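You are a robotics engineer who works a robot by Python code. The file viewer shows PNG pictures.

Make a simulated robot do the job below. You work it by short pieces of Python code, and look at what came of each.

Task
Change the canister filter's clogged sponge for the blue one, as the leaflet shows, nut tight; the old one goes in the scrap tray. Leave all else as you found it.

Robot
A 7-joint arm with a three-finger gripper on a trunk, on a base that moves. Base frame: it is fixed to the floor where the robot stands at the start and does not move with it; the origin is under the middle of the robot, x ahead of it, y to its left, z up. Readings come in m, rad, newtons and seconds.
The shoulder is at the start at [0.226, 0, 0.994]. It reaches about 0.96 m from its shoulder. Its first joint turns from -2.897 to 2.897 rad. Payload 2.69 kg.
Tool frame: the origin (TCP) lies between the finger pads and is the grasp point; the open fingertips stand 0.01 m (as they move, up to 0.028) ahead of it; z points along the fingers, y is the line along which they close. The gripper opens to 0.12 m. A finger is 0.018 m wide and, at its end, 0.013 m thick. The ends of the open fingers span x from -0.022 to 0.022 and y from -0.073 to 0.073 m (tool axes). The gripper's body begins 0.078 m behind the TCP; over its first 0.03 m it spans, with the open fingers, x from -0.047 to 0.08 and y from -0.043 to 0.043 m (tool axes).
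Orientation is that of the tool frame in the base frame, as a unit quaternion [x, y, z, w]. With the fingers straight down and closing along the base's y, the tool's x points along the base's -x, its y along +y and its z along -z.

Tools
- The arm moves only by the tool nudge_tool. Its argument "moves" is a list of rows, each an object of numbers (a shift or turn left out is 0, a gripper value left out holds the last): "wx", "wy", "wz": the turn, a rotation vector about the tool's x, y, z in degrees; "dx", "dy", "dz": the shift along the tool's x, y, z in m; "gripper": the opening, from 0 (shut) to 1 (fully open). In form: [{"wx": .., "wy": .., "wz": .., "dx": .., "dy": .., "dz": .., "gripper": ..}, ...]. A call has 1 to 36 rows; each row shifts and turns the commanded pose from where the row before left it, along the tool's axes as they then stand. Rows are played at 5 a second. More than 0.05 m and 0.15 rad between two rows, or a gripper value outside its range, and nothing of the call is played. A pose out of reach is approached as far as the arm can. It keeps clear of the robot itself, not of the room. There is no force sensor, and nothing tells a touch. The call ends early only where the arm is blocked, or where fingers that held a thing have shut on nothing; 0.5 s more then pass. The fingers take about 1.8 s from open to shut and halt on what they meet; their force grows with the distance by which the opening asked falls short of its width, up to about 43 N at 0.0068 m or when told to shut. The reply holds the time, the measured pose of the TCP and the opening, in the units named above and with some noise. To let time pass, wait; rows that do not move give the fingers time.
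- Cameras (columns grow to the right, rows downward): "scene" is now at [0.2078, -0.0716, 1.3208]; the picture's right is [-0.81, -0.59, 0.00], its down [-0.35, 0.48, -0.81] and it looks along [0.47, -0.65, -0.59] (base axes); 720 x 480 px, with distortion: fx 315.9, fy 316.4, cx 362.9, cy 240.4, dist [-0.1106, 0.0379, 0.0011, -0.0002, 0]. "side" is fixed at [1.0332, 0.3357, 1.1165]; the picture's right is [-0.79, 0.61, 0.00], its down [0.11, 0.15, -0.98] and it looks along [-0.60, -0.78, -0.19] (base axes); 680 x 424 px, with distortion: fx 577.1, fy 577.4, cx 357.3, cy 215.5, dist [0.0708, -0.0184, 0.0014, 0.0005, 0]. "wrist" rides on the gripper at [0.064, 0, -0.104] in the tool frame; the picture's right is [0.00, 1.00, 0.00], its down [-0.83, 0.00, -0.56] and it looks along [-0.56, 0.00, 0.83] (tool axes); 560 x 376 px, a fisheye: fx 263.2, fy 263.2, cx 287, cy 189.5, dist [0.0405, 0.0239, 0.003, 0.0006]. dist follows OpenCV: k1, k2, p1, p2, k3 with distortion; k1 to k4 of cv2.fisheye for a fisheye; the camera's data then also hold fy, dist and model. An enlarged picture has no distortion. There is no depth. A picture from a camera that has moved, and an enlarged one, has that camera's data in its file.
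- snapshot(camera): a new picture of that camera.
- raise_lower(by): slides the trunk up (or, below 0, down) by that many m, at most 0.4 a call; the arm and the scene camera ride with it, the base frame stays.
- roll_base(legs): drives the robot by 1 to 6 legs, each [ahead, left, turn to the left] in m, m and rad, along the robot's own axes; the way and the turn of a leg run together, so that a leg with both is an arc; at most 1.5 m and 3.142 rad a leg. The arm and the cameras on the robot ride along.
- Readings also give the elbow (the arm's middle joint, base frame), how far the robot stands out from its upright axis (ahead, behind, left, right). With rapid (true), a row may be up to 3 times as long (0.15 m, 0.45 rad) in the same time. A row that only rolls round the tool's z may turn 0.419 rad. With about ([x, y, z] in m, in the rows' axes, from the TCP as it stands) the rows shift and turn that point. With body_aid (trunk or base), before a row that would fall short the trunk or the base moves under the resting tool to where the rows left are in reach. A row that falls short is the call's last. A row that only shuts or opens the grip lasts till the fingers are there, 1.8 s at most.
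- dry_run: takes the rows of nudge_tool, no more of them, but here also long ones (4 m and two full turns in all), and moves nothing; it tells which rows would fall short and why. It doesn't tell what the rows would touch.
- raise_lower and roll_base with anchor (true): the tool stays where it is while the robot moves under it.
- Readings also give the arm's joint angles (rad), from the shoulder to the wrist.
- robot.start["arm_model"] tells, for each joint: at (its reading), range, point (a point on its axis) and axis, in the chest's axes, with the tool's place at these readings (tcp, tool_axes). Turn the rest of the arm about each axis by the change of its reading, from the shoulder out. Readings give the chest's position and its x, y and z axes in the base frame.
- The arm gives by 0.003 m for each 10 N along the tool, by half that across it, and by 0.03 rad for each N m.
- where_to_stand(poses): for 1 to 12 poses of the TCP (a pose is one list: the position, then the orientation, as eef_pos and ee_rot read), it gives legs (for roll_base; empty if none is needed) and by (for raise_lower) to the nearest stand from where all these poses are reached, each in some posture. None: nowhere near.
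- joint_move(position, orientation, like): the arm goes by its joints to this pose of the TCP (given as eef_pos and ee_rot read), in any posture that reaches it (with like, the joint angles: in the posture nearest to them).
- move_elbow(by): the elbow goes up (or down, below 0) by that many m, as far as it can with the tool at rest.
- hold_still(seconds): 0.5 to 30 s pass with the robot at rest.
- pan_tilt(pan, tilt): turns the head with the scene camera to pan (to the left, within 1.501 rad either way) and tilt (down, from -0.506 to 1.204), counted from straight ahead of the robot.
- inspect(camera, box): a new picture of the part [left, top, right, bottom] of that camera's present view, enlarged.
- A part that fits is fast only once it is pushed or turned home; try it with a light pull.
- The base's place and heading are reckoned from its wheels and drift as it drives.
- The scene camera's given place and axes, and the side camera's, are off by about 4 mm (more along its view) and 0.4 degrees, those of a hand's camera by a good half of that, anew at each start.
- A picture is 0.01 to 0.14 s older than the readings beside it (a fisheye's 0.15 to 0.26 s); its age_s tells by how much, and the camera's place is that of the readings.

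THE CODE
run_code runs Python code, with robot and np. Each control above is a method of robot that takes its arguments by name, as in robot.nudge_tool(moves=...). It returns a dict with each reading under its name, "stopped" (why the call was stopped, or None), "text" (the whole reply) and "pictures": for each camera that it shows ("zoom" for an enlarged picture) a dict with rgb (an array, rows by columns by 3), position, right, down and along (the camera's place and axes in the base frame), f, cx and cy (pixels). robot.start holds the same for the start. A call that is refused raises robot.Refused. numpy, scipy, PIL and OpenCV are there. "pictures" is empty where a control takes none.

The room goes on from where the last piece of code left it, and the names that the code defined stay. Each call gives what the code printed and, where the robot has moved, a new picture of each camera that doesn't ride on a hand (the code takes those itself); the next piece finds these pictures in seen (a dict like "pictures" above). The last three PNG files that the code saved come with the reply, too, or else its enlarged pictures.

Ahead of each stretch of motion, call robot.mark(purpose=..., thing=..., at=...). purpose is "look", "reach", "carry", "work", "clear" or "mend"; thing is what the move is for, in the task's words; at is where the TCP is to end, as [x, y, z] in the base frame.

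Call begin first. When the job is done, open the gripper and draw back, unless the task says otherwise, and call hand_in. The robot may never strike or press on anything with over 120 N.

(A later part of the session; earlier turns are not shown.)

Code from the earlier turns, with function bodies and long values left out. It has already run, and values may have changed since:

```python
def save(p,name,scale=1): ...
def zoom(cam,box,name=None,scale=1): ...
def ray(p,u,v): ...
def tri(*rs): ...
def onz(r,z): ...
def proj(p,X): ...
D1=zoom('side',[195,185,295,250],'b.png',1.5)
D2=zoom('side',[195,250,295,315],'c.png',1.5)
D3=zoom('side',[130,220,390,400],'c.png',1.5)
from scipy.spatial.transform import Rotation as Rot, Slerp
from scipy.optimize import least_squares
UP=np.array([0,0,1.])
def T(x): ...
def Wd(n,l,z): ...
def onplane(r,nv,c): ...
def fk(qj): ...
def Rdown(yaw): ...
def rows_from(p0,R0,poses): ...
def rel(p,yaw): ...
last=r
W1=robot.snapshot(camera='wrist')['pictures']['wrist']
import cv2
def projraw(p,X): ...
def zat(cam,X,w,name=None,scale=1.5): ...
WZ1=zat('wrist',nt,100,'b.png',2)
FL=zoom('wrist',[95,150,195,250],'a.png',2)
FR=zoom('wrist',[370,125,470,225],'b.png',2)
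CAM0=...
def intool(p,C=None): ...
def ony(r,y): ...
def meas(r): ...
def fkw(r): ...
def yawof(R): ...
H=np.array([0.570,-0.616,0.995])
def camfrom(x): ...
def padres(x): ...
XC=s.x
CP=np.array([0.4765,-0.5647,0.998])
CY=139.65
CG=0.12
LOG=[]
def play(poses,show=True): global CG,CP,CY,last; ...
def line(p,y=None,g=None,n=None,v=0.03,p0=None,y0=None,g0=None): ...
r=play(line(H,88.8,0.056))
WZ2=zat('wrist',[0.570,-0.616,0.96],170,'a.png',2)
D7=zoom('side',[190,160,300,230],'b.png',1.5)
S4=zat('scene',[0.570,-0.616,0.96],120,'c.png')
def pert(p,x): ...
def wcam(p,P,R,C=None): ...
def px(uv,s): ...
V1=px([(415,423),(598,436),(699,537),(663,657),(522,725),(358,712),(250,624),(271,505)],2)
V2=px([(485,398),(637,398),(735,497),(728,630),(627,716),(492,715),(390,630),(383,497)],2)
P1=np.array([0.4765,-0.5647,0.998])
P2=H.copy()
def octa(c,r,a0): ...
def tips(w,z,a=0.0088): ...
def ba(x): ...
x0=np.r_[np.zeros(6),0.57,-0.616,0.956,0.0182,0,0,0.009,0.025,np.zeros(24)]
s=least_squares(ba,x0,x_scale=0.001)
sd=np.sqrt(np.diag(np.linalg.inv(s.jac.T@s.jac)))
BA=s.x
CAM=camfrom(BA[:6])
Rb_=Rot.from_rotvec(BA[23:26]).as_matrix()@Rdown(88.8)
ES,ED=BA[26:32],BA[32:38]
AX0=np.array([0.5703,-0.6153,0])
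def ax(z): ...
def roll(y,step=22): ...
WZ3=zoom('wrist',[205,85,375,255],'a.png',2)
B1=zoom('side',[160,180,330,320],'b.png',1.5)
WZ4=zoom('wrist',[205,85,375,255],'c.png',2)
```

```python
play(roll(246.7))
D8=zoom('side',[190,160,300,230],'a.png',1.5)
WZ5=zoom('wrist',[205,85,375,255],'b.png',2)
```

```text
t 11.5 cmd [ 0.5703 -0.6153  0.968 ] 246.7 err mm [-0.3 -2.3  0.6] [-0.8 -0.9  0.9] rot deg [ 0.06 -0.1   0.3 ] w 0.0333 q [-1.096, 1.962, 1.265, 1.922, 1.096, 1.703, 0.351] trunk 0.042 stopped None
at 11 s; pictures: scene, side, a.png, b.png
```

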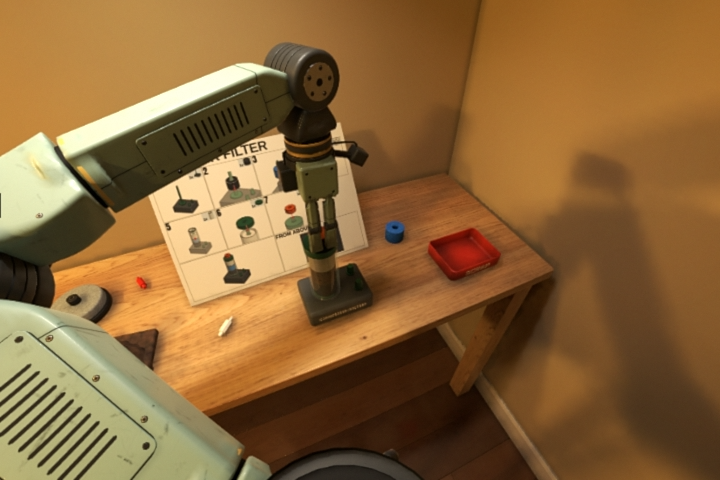

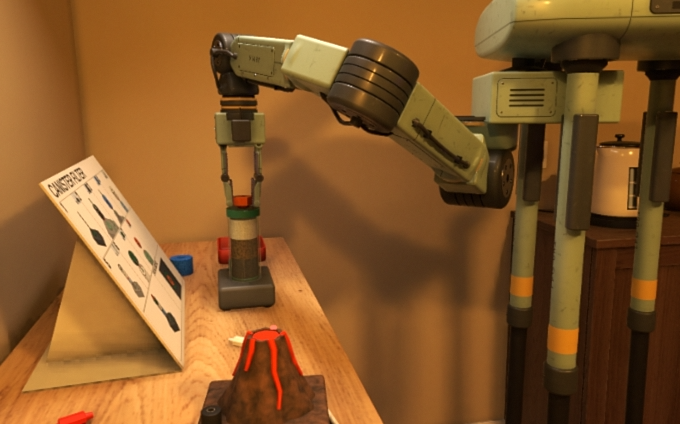

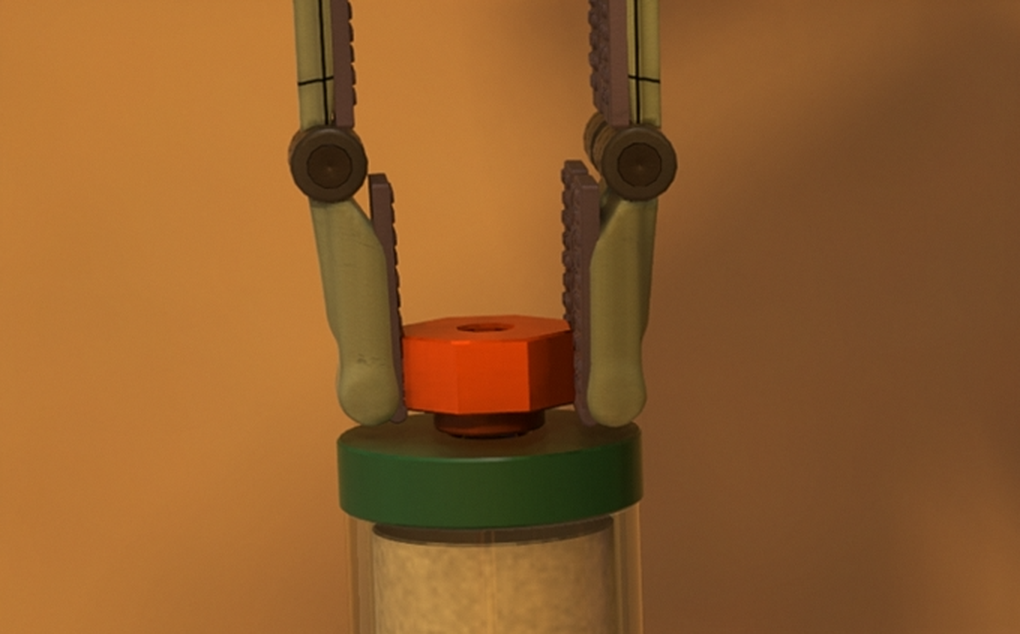

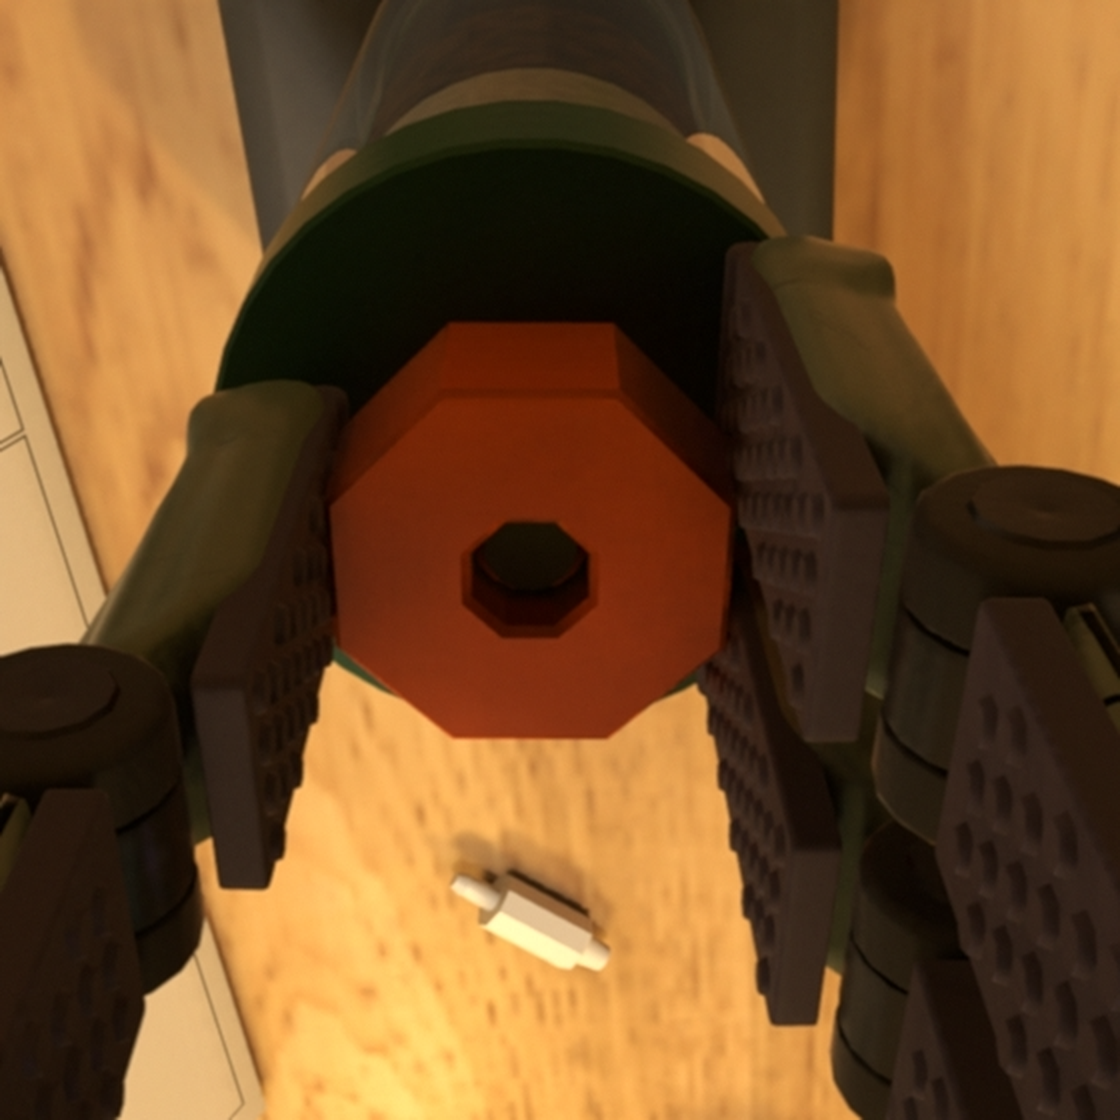

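```python
def screw(y,z,step=22):
    # small first/last rows carry the axial feed; the rows between only roll
    sg=np.sign(y-CY);out=[];p1=CP.copy();p1[2]=(CP[2]+z)/2;p2=CP.copy();p2[2]=z
    ya,yb=CY+8*sg,y-8*sg;n=int(np.ceil(abs(yb-ya)/step))
    out=[(p1,ya,None)]+[(p1,ya+(yb-ya)*i/n,None) for i in range(1,n+1)]+[(p2,y,None)]
    return out
play(screw(403.8,0.968+0.0026+0.0015))
D9=zoom('side',[190,160,300,230],'a.png',1.5)
WZ6=zoom('wrist',[205,85,375,255],'b.png',2)
S5=zat('scene',[0.570,-0.616,0.96],120,'c.png')
```

```text
t 13.6 cmd [ 0.5703 -0.6153  0.9721] 403.8 err mm [ 1.7  0.5 -2.1] [ 0.8 -1.  -0.8] rot deg [0.   0.   0.25] w 0.0333 q [-1.115, 2.002, 1.281, 1.918, 1.066, 1.67, -2.368] trunk 0.042 stopped None
at 14 s; pictures: scene, side, a.png, b.png, c.png
```

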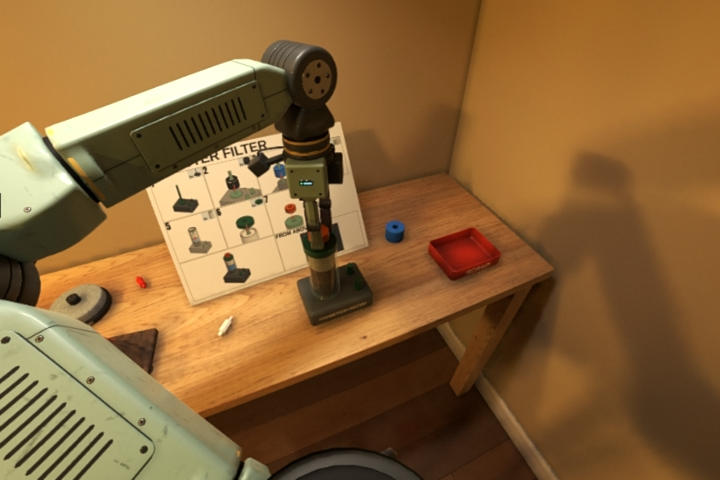

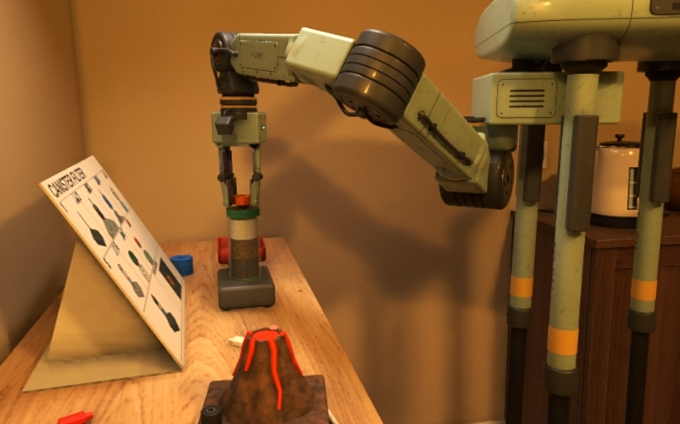

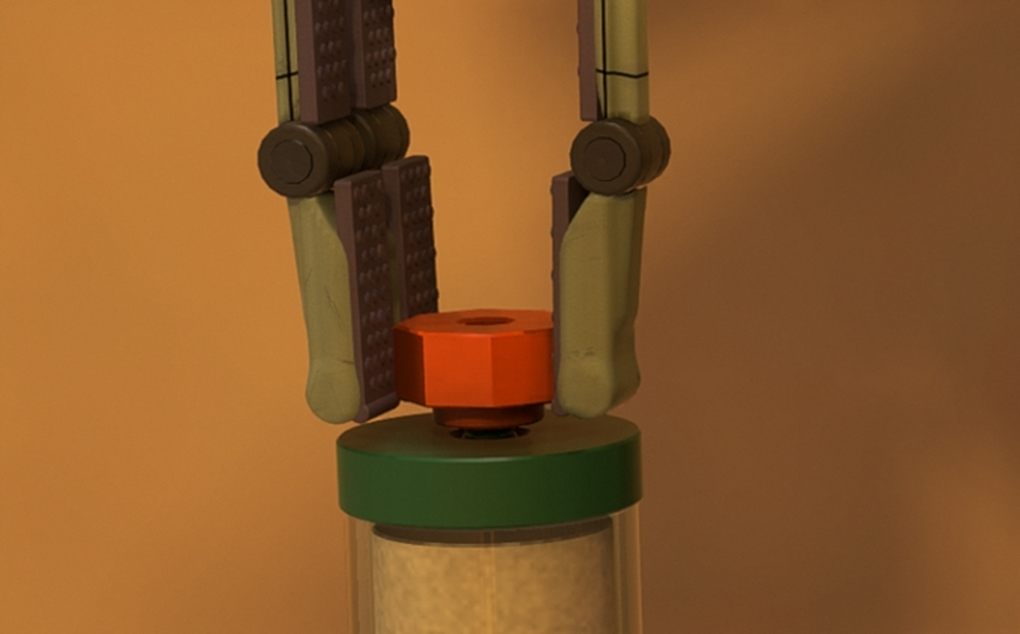

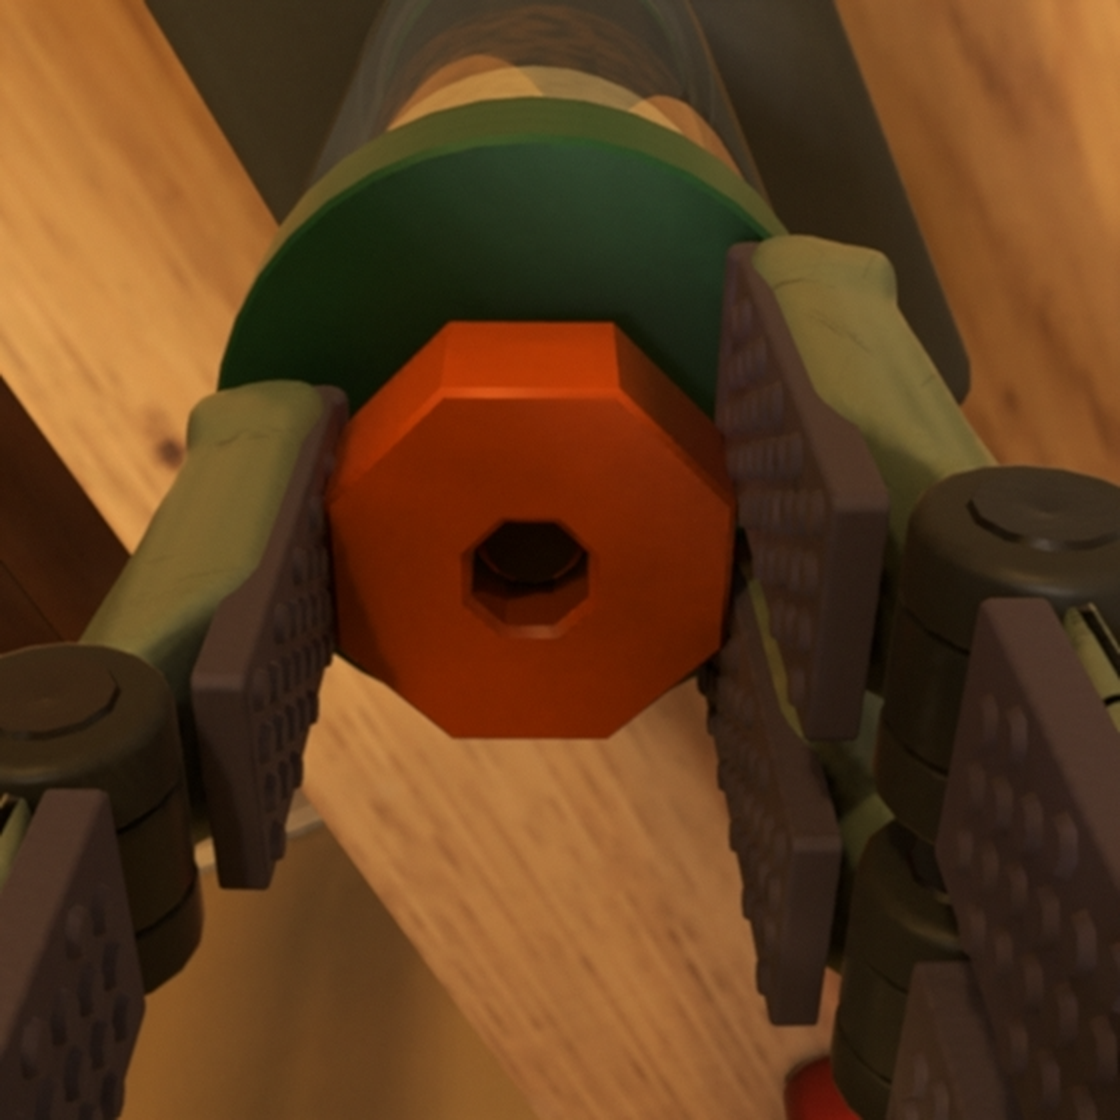

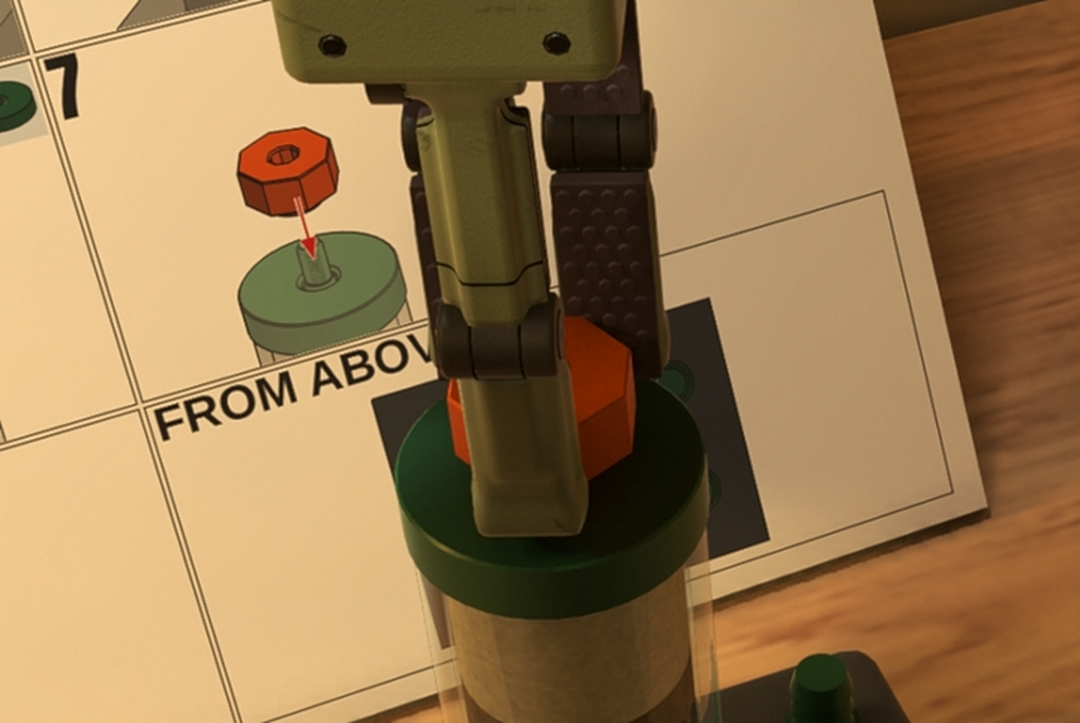

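```python
def nut_top_row(p):
    a=p['rgb'].astype(float)[:, 315:335].mean(1)
    m=(a[:,0]-1.6*a[:,1])
    bg=np.median(m[20:120]);top=m.max();t=bg+0.4*(top-bg)
    i=np.argmax(m>t);return i-1+(t-m[i-1])/(m[i]-m[i-1])
MMPX=1043.5/D7['f']/0.99
def rise(p): return (nut_top_row(D7)-nut_top_row(p))*MMPX
print([round(rise(p),2) for p in (D8,D9)])
def regrip(y,z):
    p=ax(z);out=[(p,CY,0.047),(p,CY,0.047)]
    out+=[(p,yy,None) for _,yy,_ in roll(y,23)]
    return out+[(p,y,None),(p,y,0.0)]
robot.mark(purpose='work',thing='nut',at=ax(0.9706).tolist())
play(regrip(133.8,0.9706))
play(screw(268.8,0.9706+0.0011+0.0015))
Dn=zoom('side',[190,160,300,230],'a.png',1.5);print('rise',rise(Dn),'threaded would be',450/120)
if rise(Dn)<450/120+0.7:
    play(screw(403.8,0.9706+0.00225+0.0015))
    Dn=zoom('side',[190,160,300,230],'b.png',1.5);print('rise',rise(Dn),'threaded would be',585/120)
WZ=zoom('wrist',[205,85,375,255],'c.png',1.5)
```

```text
[np.float64(1.02), np.float64(2.41)]
t 17.9 cmd [ 0.5703 -0.6153  0.9706] 133.8 err mm [ 1.2  0.1 -0.6] [0.2 0.3 0.7] rot deg [-0.04 -0.11  0.04] w 0.0333 q [-1.068, 1.874, 1.206, 1.918, 1.152, 1.791, 2.29] trunk 0.042 stopped None
t 19.9 cmd [ 0.5703 -0.6153  0.9732] 268.8 err mm [ 0.1 -0.5 -1.9] [ 0.2 -0.4 -0.8] rot deg [-0.08 -0.08 -0.1 ] w 0.0333 q [-1.103, 1.962, 1.258, 1.922, 1.094, 1.705, -0.03] trunk 0.042 stopped None
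rise 3.566622438859714 threaded would be 3.75
t 21.8 cmd [ 0.5703 -0.6153  0.9744] 403.8 err mm [ 0.5 -1.4 -2. ] [ 0.6  0.4 -1.9] rot deg [ 0.11  0.04 -0.01] w 0.0333 q [-1.114, 2.002, 1.278, 1.916, 1.066, 1.676, -2.365] trunk 0.042 stopped None
rise 4.653707253770746 threaded would be 4.875
at 22 s; pictures: scene, side, a.png, b.png, c.png
```

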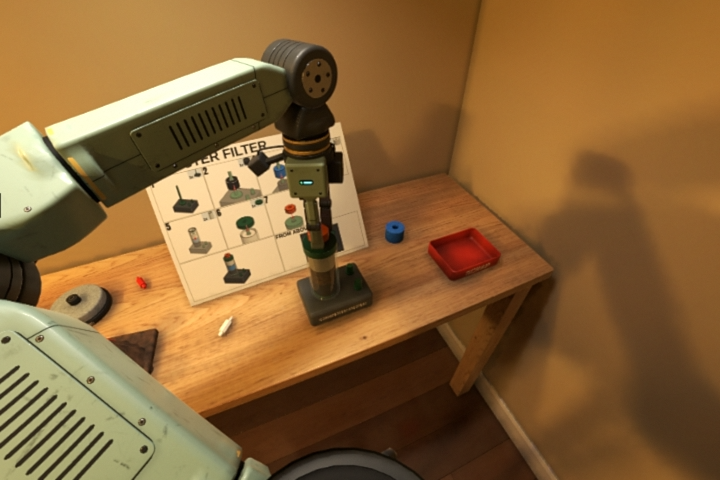

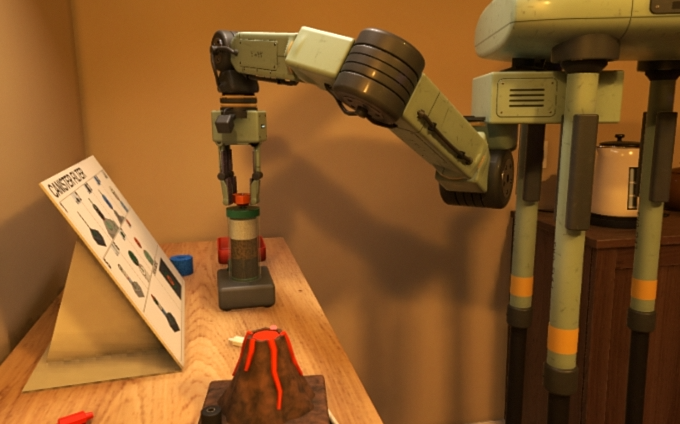

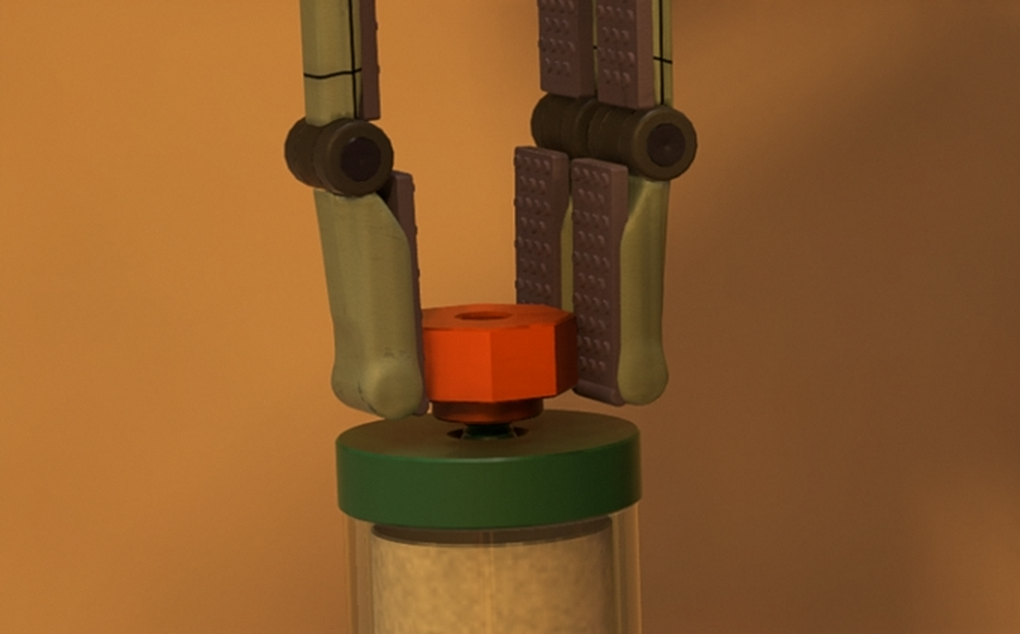

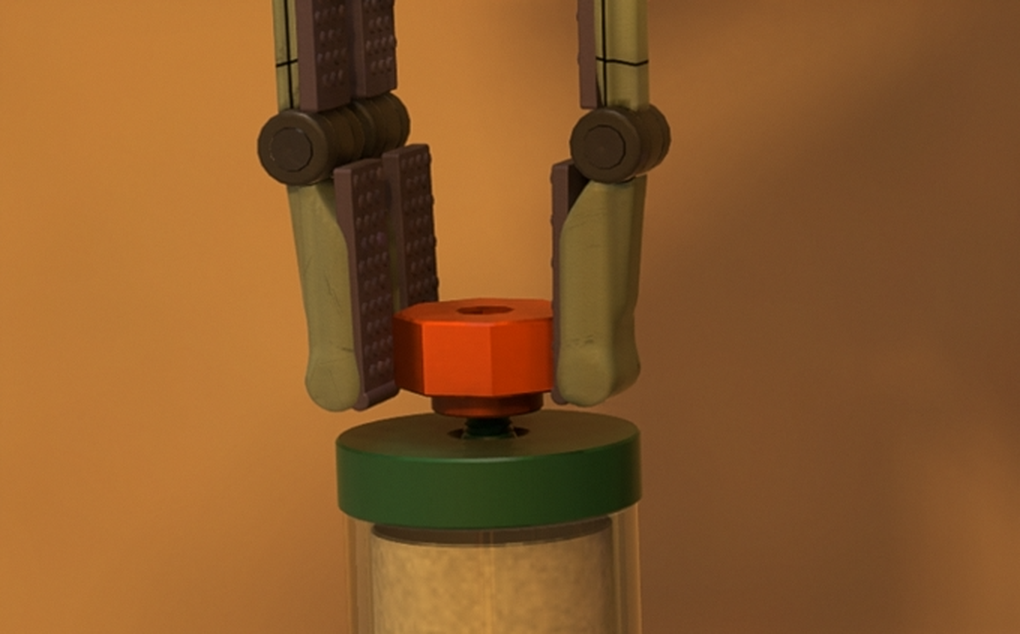

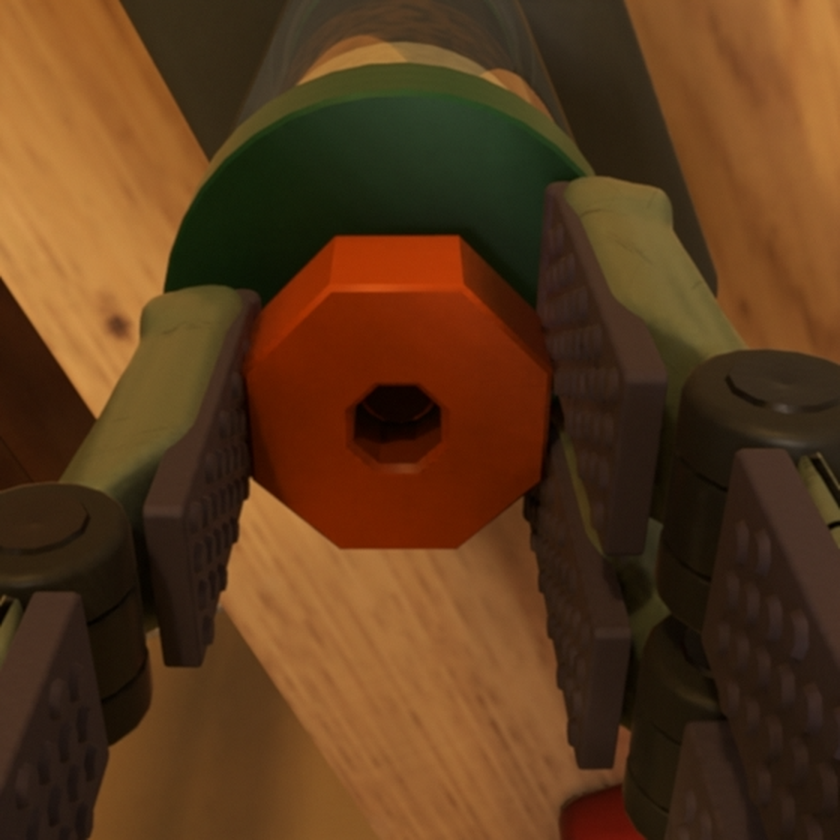

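```python
TOT=585
def stroke():
    global TOT
    z0=0.968+TOT/120e3
    robot.mark(purpose='work',thing='nut',at=ax(z0).tolist())
    play(regrip(133.8,z0)); 
    for y,nm in ((313.8,'a.png'),(403.8,'b.png')):
        TOT+=y-CY
        play(screw(y,0.968+TOT/120e3+0.0015))
        Dn=zoom('side',[190,160,300,230],nm,1.5);print('rise',rise(Dn),'threaded would be',TOT/120-0.2)
        if rise(Dn)>TOT/120+0.5: return True
    return False
print(stroke(),TOT)
```

```text
t 26.2 cmd [ 0.5703 -0.6153  0.9729] 133.8 err mm [ 0.1 -1.2 -0.3] [ 0.5  0.6 -0.5] rot deg [-0.15 -0.06  0.15] w 0.0333 q [-1.066, 1.871, 1.199, 1.916, 1.152, 1.798, 2.285] trunk 0.042 stopped None
t 28.6 cmd [ 0.5703 -0.6153  0.9759] 313.8 err mm [ 0.6  0.  -1.4] [-0.2 -0.4  0.1] rot deg [ 0.11 -0.04  0.3 ] w 0.0333 q [-1.105, 1.981, 1.265, 1.913, 1.08, 1.698, -0.806] trunk 0.042 stopped None
rise 48.52650414782058 threaded would be 6.175
True 765.0
at 29 s; pictures: scene, side, a.png
```

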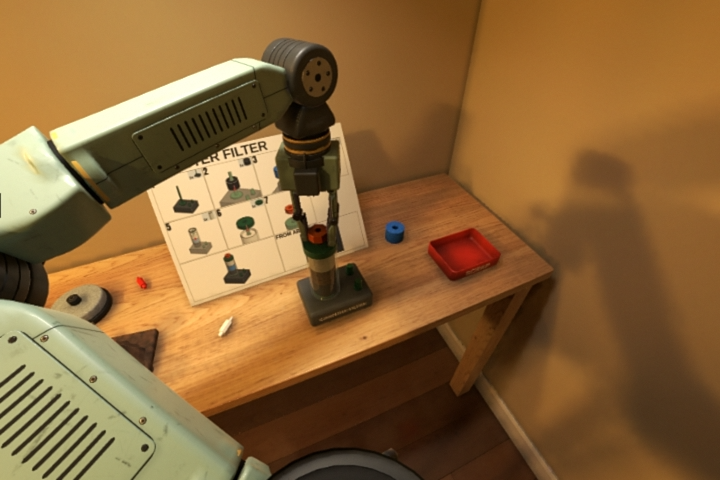

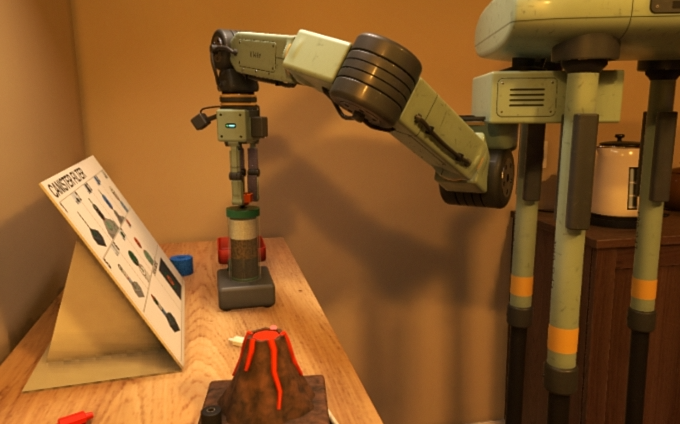

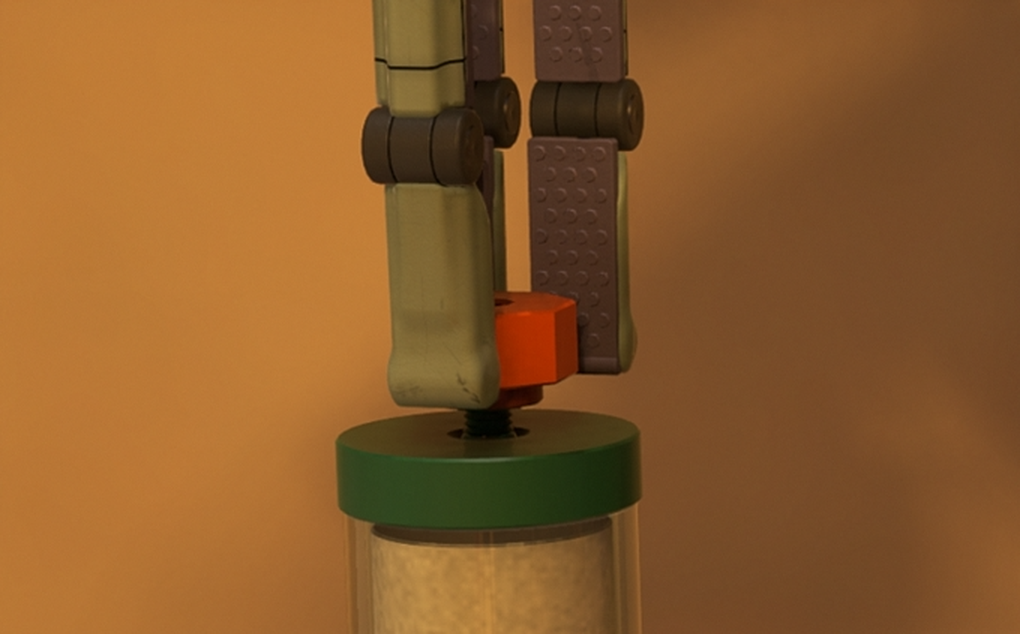

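```python
TOT+=90
play(screw(403.8,0.968+TOT/120e3+0.0015))
Dn=zoom('side',[190,160,300,230],'a.png',1.5);print('rise',rise(Dn),'threaded would be',TOT/120-0.2)
```

```text
t 30.1 cmd [ 0.5703 -0.6153  0.9766] 403.8 err mm [ 0.6 -0.8 -0. ] [ 1.7  1.2 -0.8] rot deg [ 0.04 -0.11  0.1 ] w 0.0338 q [-1.105, 1.981, 1.262, 1.911, 1.079, 1.702, -2.375] trunk 0.042 stopped None
rise 6.721747158536476 threaded would be 6.925
at 30 s; pictures: scene, side, a.png
```

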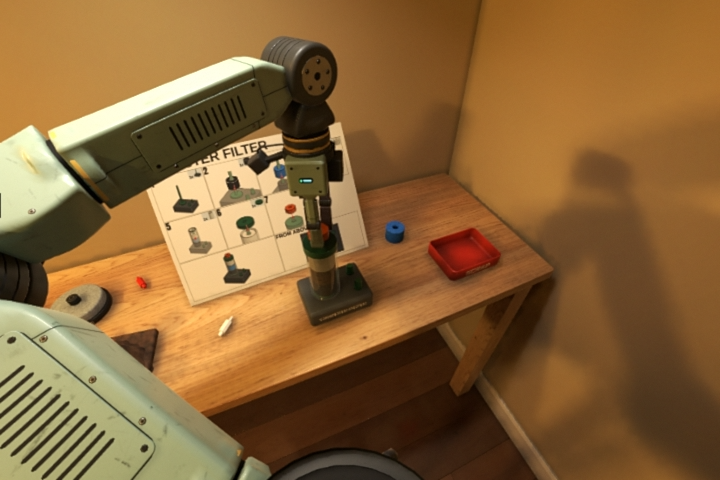

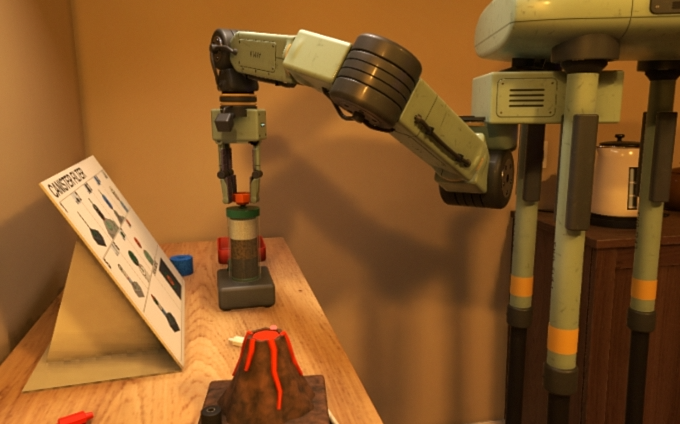

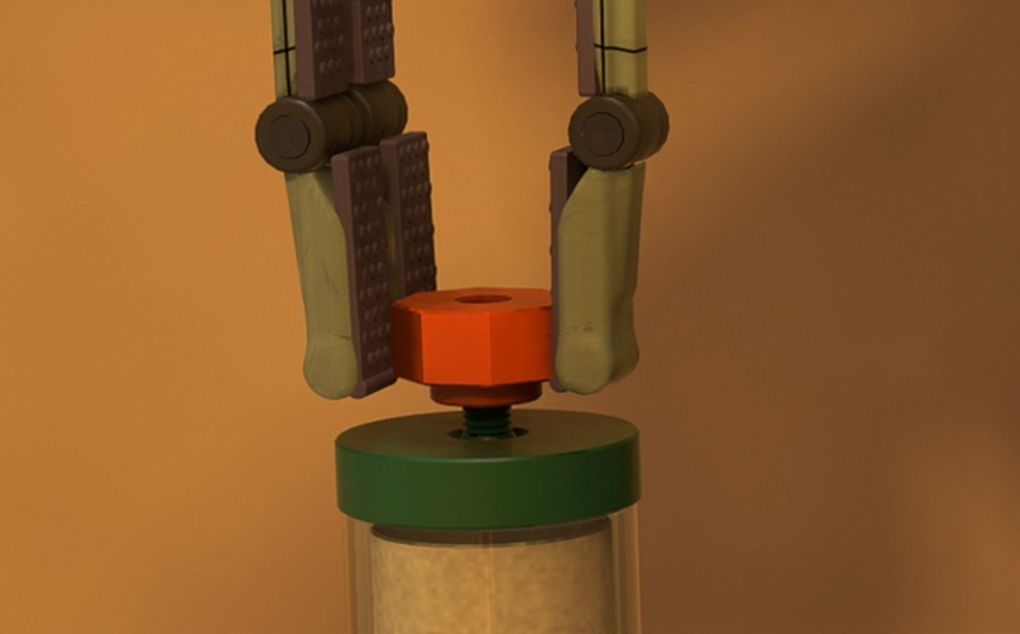

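```python
PITCH=2.93e-3/360
def stroke():
    global TOT
    z0=0.968+TOT*PITCH
    robot.mark(purpose='work',thing='nut',at=ax(z0).tolist())
    play(regrip(133.8,z0)); 
    for y,nm in ((268.8,'a.png'),(403.8,'b.png')):
        TOT+=y-CY
        play(screw(y,0.968+TOT*PITCH+0.0015))
        Dn=zoom('side',[190,160,300,230],nm,1.5);print('rise',rise(Dn),'threaded would be',TOT*PITCH*1e3-0.2)
        if rise(Dn)>TOT*PITCH*1e3+0.4: return True
    return False
print(stroke(),TOT)
```

```text
t 34.4 cmd [ 0.5703 -0.6153  0.975 ] 133.8 err mm [-0.8  0.5 -1.5] [0.5 1.2 1. ] rot deg [-0.04 -0.11 -0.06] w 0.0338 q [-1.058, 1.854, 1.182, 1.916, 1.164, 1.82, 2.278] trunk 0.042 stopped None
t 36.4 cmd [ 0.5703 -0.6153  0.9776] 268.8 err mm [ 0.1  0.3 -1. ] [ 0.7  0.  -0.6] rot deg [ 0.08 -0.08 -0.01] w 0.0338 q [-1.101, 1.983, 1.26, 1.908, 1.077, 1.705, -0.019] trunk 0.042 stopped None
rise 7.798240958384187 threaded would be 7.857500000000001
t 38.6 cmd [ 0.5703 -0.6153  0.9787] 403.8 err mm [ 1.1 -0.2 -0.3] [0.9 1.5 0.7] rot deg [-0.11 -0.04  0.25] w 0.0338 q [-1.1, 1.962, 1.243, 1.909, 1.089, 1.724, -2.386] trunk 0.042 stopped None
rise 9.92322193917231 threaded would be 8.95625
True 1125.0
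at 39 s; pictures: scene, side, a.png, b.png
```

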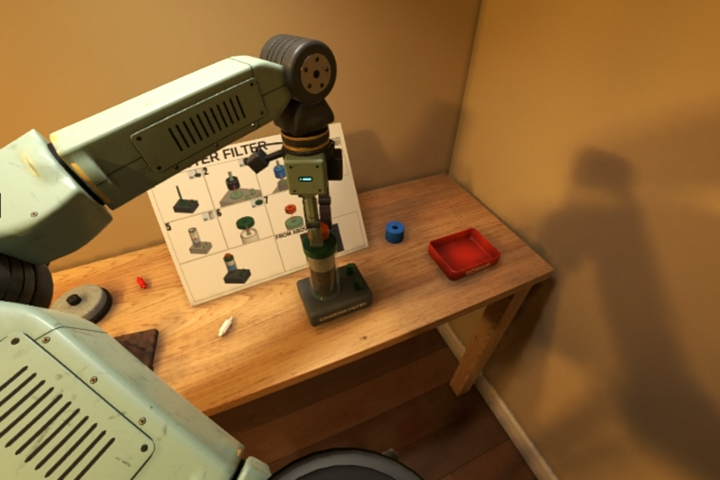

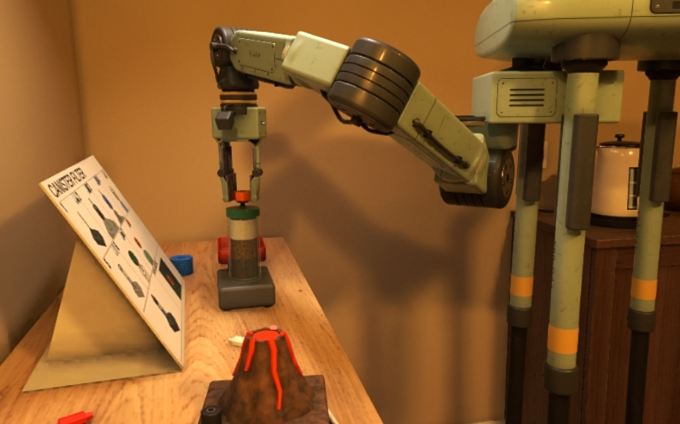

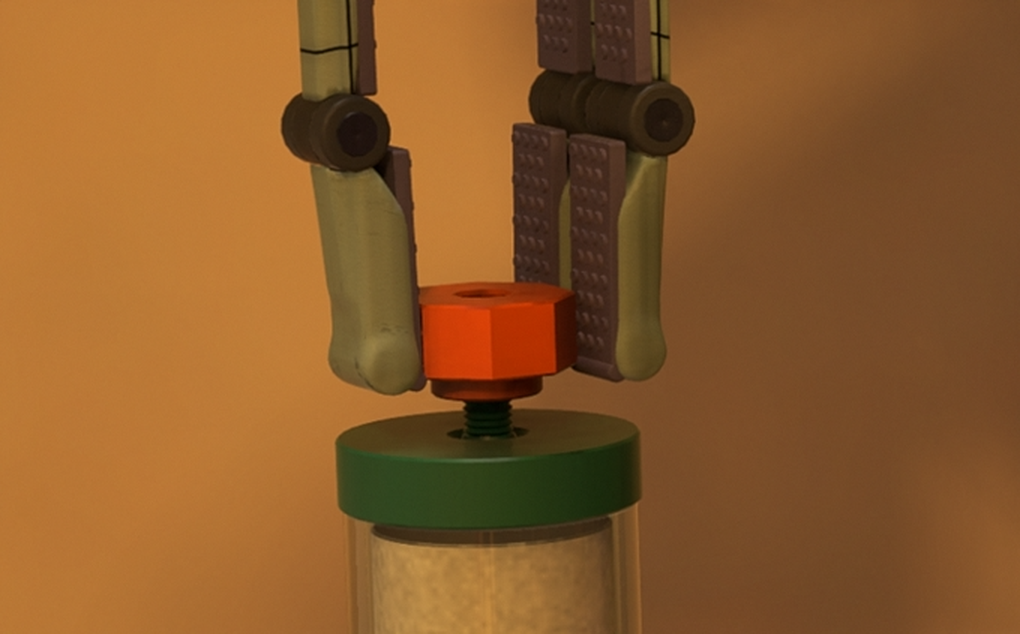

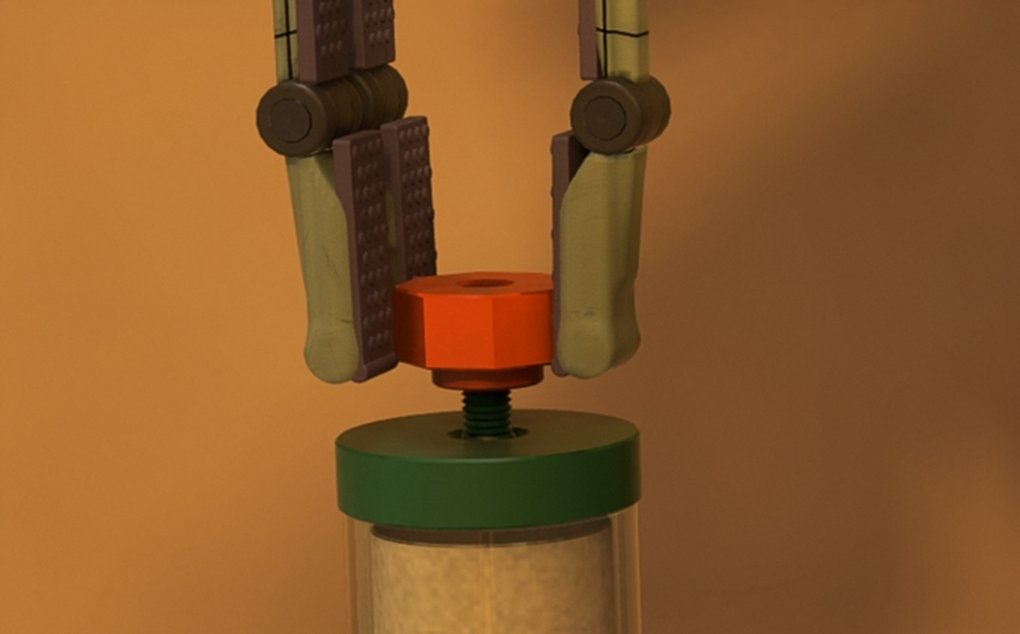

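```python
def side(p): return pert(p,ED)
def scene(p): return pert(p,ES)
def zfront(p,u,v,rad,c=None,s=1.5):
    c=AX0 if c is None else c
    o,d=ray(p,*px((u,v),s));dh=np.linalg.norm(d[:2]);t=(np.linalg.norm((c-o)[:2])-rad)/dh
    return round((o+d*t)[2],4)
print('nut top',zfront(side(D7),488,334,0),'nut body bottom',zfront(side(D7),493,420,.018),'collar bottom',zfront(side(D7),490,441,.011))
print('lid top',zfront(side(D7),490,458,.031),zfront(side(Dn),488,410,-.031),'lid bottom',zfront(side(D7),490,528,.031),'white top',zfront(side(D7),490,544,.024))
print('white bottom',zfront(side(D1),495,534,.024),'brown bottom',zfront(side(D2),505,89,.024),'black bottom',zfront(side(D2),510,279,.024),'sleeve bottom',zfront(side(D2),510,317,.029))
print('dia lid',(642-337)*1043.5/D7['f']/1.5,'sleeve',(639-346)*1043.5/D7['f']/1.5,'white',(613-372)*1043.5/D7['f']/1.5)
def rayraw(p,u,v):
    K=np.array([[p['f'],0,p['cx']],[0,p.get('fy',p['f']),p['cy']],[0,0,1.]])
    x,y=cv2.fisheye.undistortPoints(np.array([[[u,v]]],float),K,np.array(p['dist']))[0,0]
    d=p['along']+p['right']*x+p['down']*y;return p['position'],d/np.linalg.norm(d)
print('knot',tri(rayraw(wcam(W1,P1,Rdown(139.65)),*px((453,167),1.8)),ray(wcam(WZ6,ax(0.9706),Rdown(404)),*px((171,451),2)),ray(side(D3),*px((650,251),1.5))))
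print('blue',tri(rayraw(wcam(W1,P1,Rdown(139.65)),*px((360,460),1.8)),ray(wcam(WZ4,ax(0.968),Rdown(113.6)),*px((268,1105),2)),ray(side(B1),*px((220,350),1.5))))
```

```text
nut top 0.9564 nut body bottom 0.9421 collar bottom 0.9367
lid top 0.9369 0.9358 lid bottom 0.923 white top 0.9185
white bottom 0.8825 brown bottom 0.8467 black bottom 0.8103 sleeve bottom 0.8045
dia lid 60.71779462965613 sleeve 58.328897791768014 white 47.97701149425288
knot (array([ 0.45540255, -0.6122151 ,  0.75655583]), [np.float64(0.00417314805110816), np.float64(0.004285938083265918), np.float64(0.000824563614612361)])
blue (array([ 0.59931167, -0.86688051,  0.79342279]), [np.float64(0.0068739148540175), np.float64(0.007850726960421063), np.float64(0.0021348739454780975)])
at 39 s; pictures: none, as the robot has not moved
```

```python
w1=wcam(W1,P1,Rdown(139.65))
print(projraw(w1,np.array([.5699,-.6153,.956]))*1.8)
for nm,r_ in dict(W1=rayraw(w1,*px((453,167),1.8)),WZ6=ray(wcam(WZ6,ax(0.9706),Rdown(404)),*px((171,451),2)),WZ2=ray(wcam(WZ2,P2,Rdown(88.8)),*px((-3,120),2)),D3=ray(side(D3),*px((650,251),1.5))).items(): print(nm,onz(r_,0.758))
for nm,r_ in dict(W1=rayraw(w1,*px((360,460),1.8)),WZ4=ray(wcam(WZ4,ax(0.968),Rdown(113.6)),*px((268,1105),2)),B1=ray(side(B1),*px((220,350),1.5))).items(): print(nm,onz(r_,0.794))
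print(CAM)
Wk=zat('wrist',[0.455,-0.61,0.758],100,'a.png',1.5)
Sk=zat('scene',[0.55,-0.70,0.78],200,'b.png',1.5)
W2=robot.snapshot(camera='wrist')['pictures']['wrist']; save(W2,'c.png',1.8)
```

```text
[[561.4087497  469.83996891]]
W1 [ 0.4556303  -0.60758142  0.758     ]
WZ6 [ 0.45610634 -0.61633054  0.758     ]
WZ2 [ 0.45987087 -0.6075126   0.758     ]
D3 [ 0.45630491 -0.60946422  0.758     ]
W1 [ 0.59150332 -0.86535533  0.794     ]
WZ4 [ 0.60697766 -0.86521999  0.794     ]
B1 [ 0.596527   -0.87104474  0.794     ]
{'position': array([ 0.06442757,  0.00057622, -0.10388736]), 'right': array([0.00476299, 0.99998689, 0.0018803 ]), 'down': array([-0.83333675,  0.00500856, -0.55274296]), 'along': array([-0.55274513,  0.00106579,  0.83334968])}
at 39 s; pictures: a.png, b.png, c.png
```

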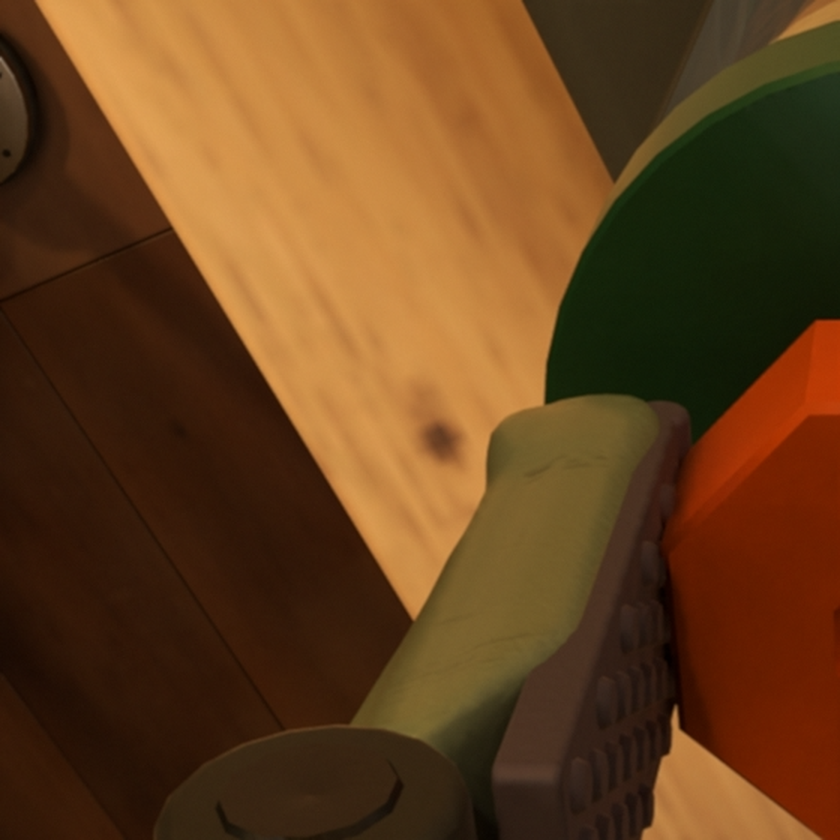

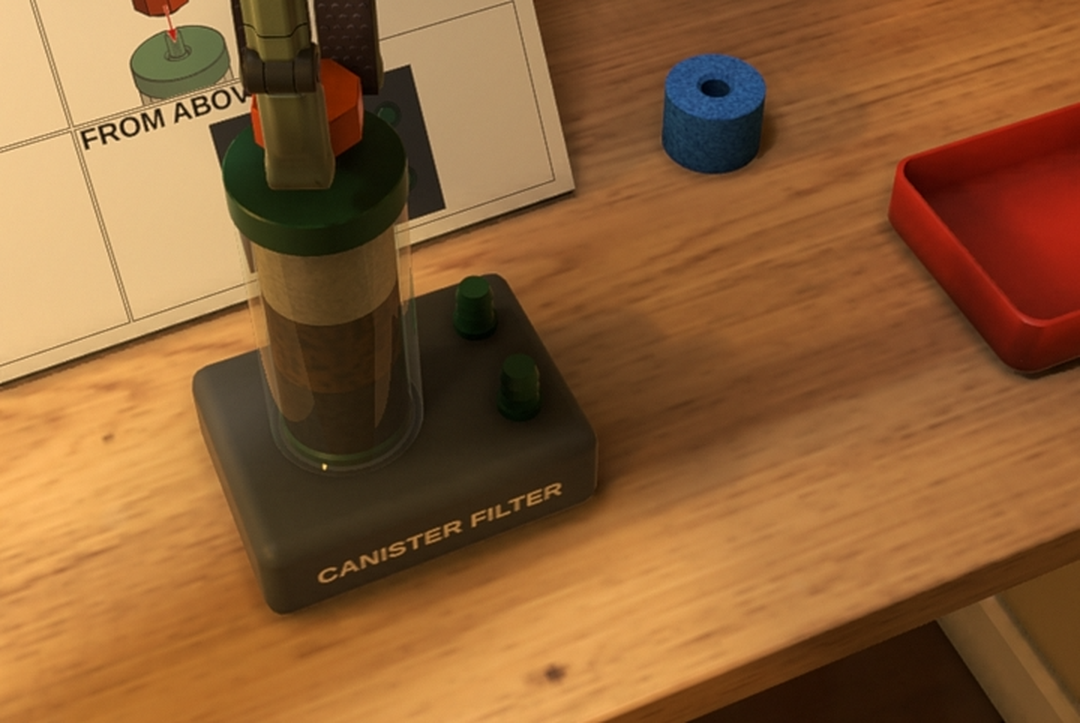

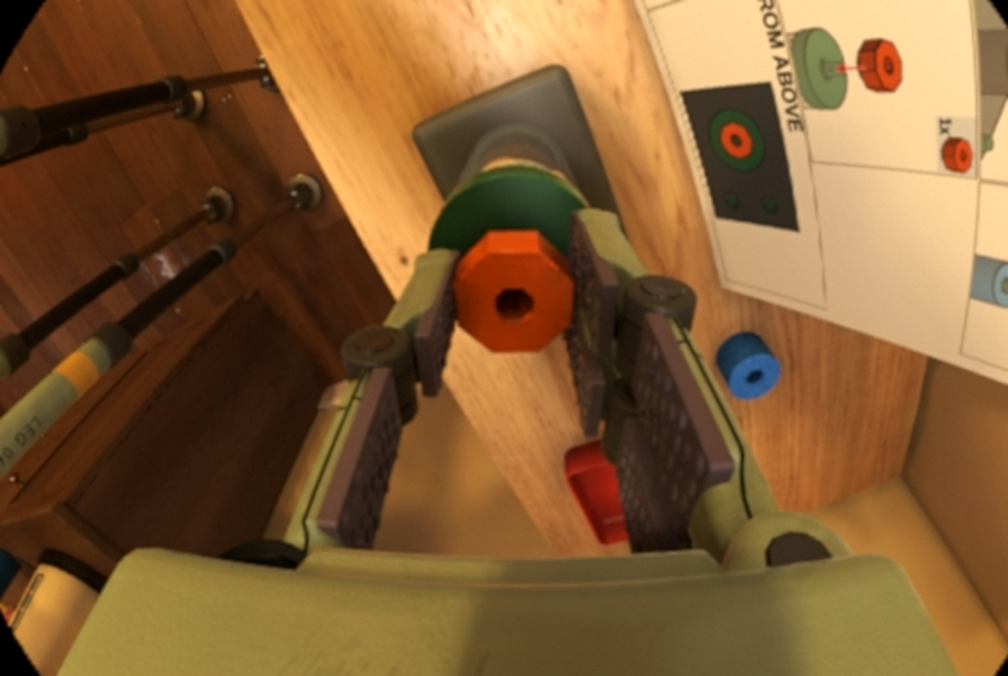

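```python
Rn=Rdown(404)
rk=[ray(wcam(Wk,CP,Rn),*px((440,441),1.5)),rayraw(wcam(W2,CP,Rn),*px((404,260),1.8)),ray(scene(Sk),*px((555,673),1.5)),ray(side(D3),*px((650,251),1.5)),rayraw(w1,*px((453,167),1.8))]
for r_ in rk: print(onz(r_,0.758))
print(tri(*rk))
rb=[rayraw(wcam(W2,CP,Rn),*px((755,378),1.8)),ray(scene(Sk),*px((714,85),1.5)),ray(side(B1),*px((220,350),1.5)),rayraw(w1,*px((360,460),1.8))]
for r_ in rb: print(onz(r_,0.794))
print(tri(*rb))
for p in (WZ3,WZ4,WZ6,Wk,WZ2): print(p['f'],p['cx'],p['cy'],p['position'],p['right'],p['along'],p['age_s'])
```

```text
[ 0.4549808  -0.60911984  0.758     ]
[ 0.45571999 -0.60818856  0.758     ]
[ 0.45747316 -0.60758874  0.758     ]
[ 0.45630491 -0.60946422  0.758     ]
[ 0.4556303  -0.60758142  0.758     ]
(array([ 0.45630473, -0.60800969,  0.758795  ]), [np.float64(0.001274486071650274), np.float64(0.0001870595479154694), np.float64(0.001149823211274568), np.float64(0.0008418298689571722), np.float64(0.0009451287439237747)])
[ 0.59235143 -0.87182623  0.794     ]
[ 0.59416136 -0.86980656  0.794     ]
[ 0.596527   -0.87104474  0.794     ]
[ 0.59150332 -0.86535533  0.794     ]
(array([ 0.59418795, -0.87098532,  0.79278395]), [np.float64(0.002354335826284173), np.float64(0.0007168685451319197), np.float64(0.002433510247643257), np.float64(0.0029824430156671707)])
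800.8 269.2 347.3 [ 0.5695 -0.5502  1.0703] [ 0.9998 -0.0193  0.0017] [-0.0094 -0.5573 -0.8302] 0.217
800.8 269.2 347.3 [ 0.543  -0.5561  1.0706] [0.914  0.4056 0.0024] [ 0.2278 -0.5084 -0.8305] 0.213
800.8 269.2 347.3 [ 0.6143 -0.5705  1.0734] [ 0.6995 -0.7147  0.0005] [-0.3976 -0.3898 -0.8307] 0.217
1346.3 621.4 527.2 [ 0.6157 -0.5697  1.0814] [ 0.6989 -0.7152  0.0019] [-0.3965 -0.3895 -0.8313] 0.203
805.6 279.8 417.6 [ 0.5712 -0.5517  1.0981] [ 0.9998 -0.0205  0.0012] [-0.0104 -0.5595 -0.8288] 0.207
at 39 s; pictures: none, as the robot has not moved
```

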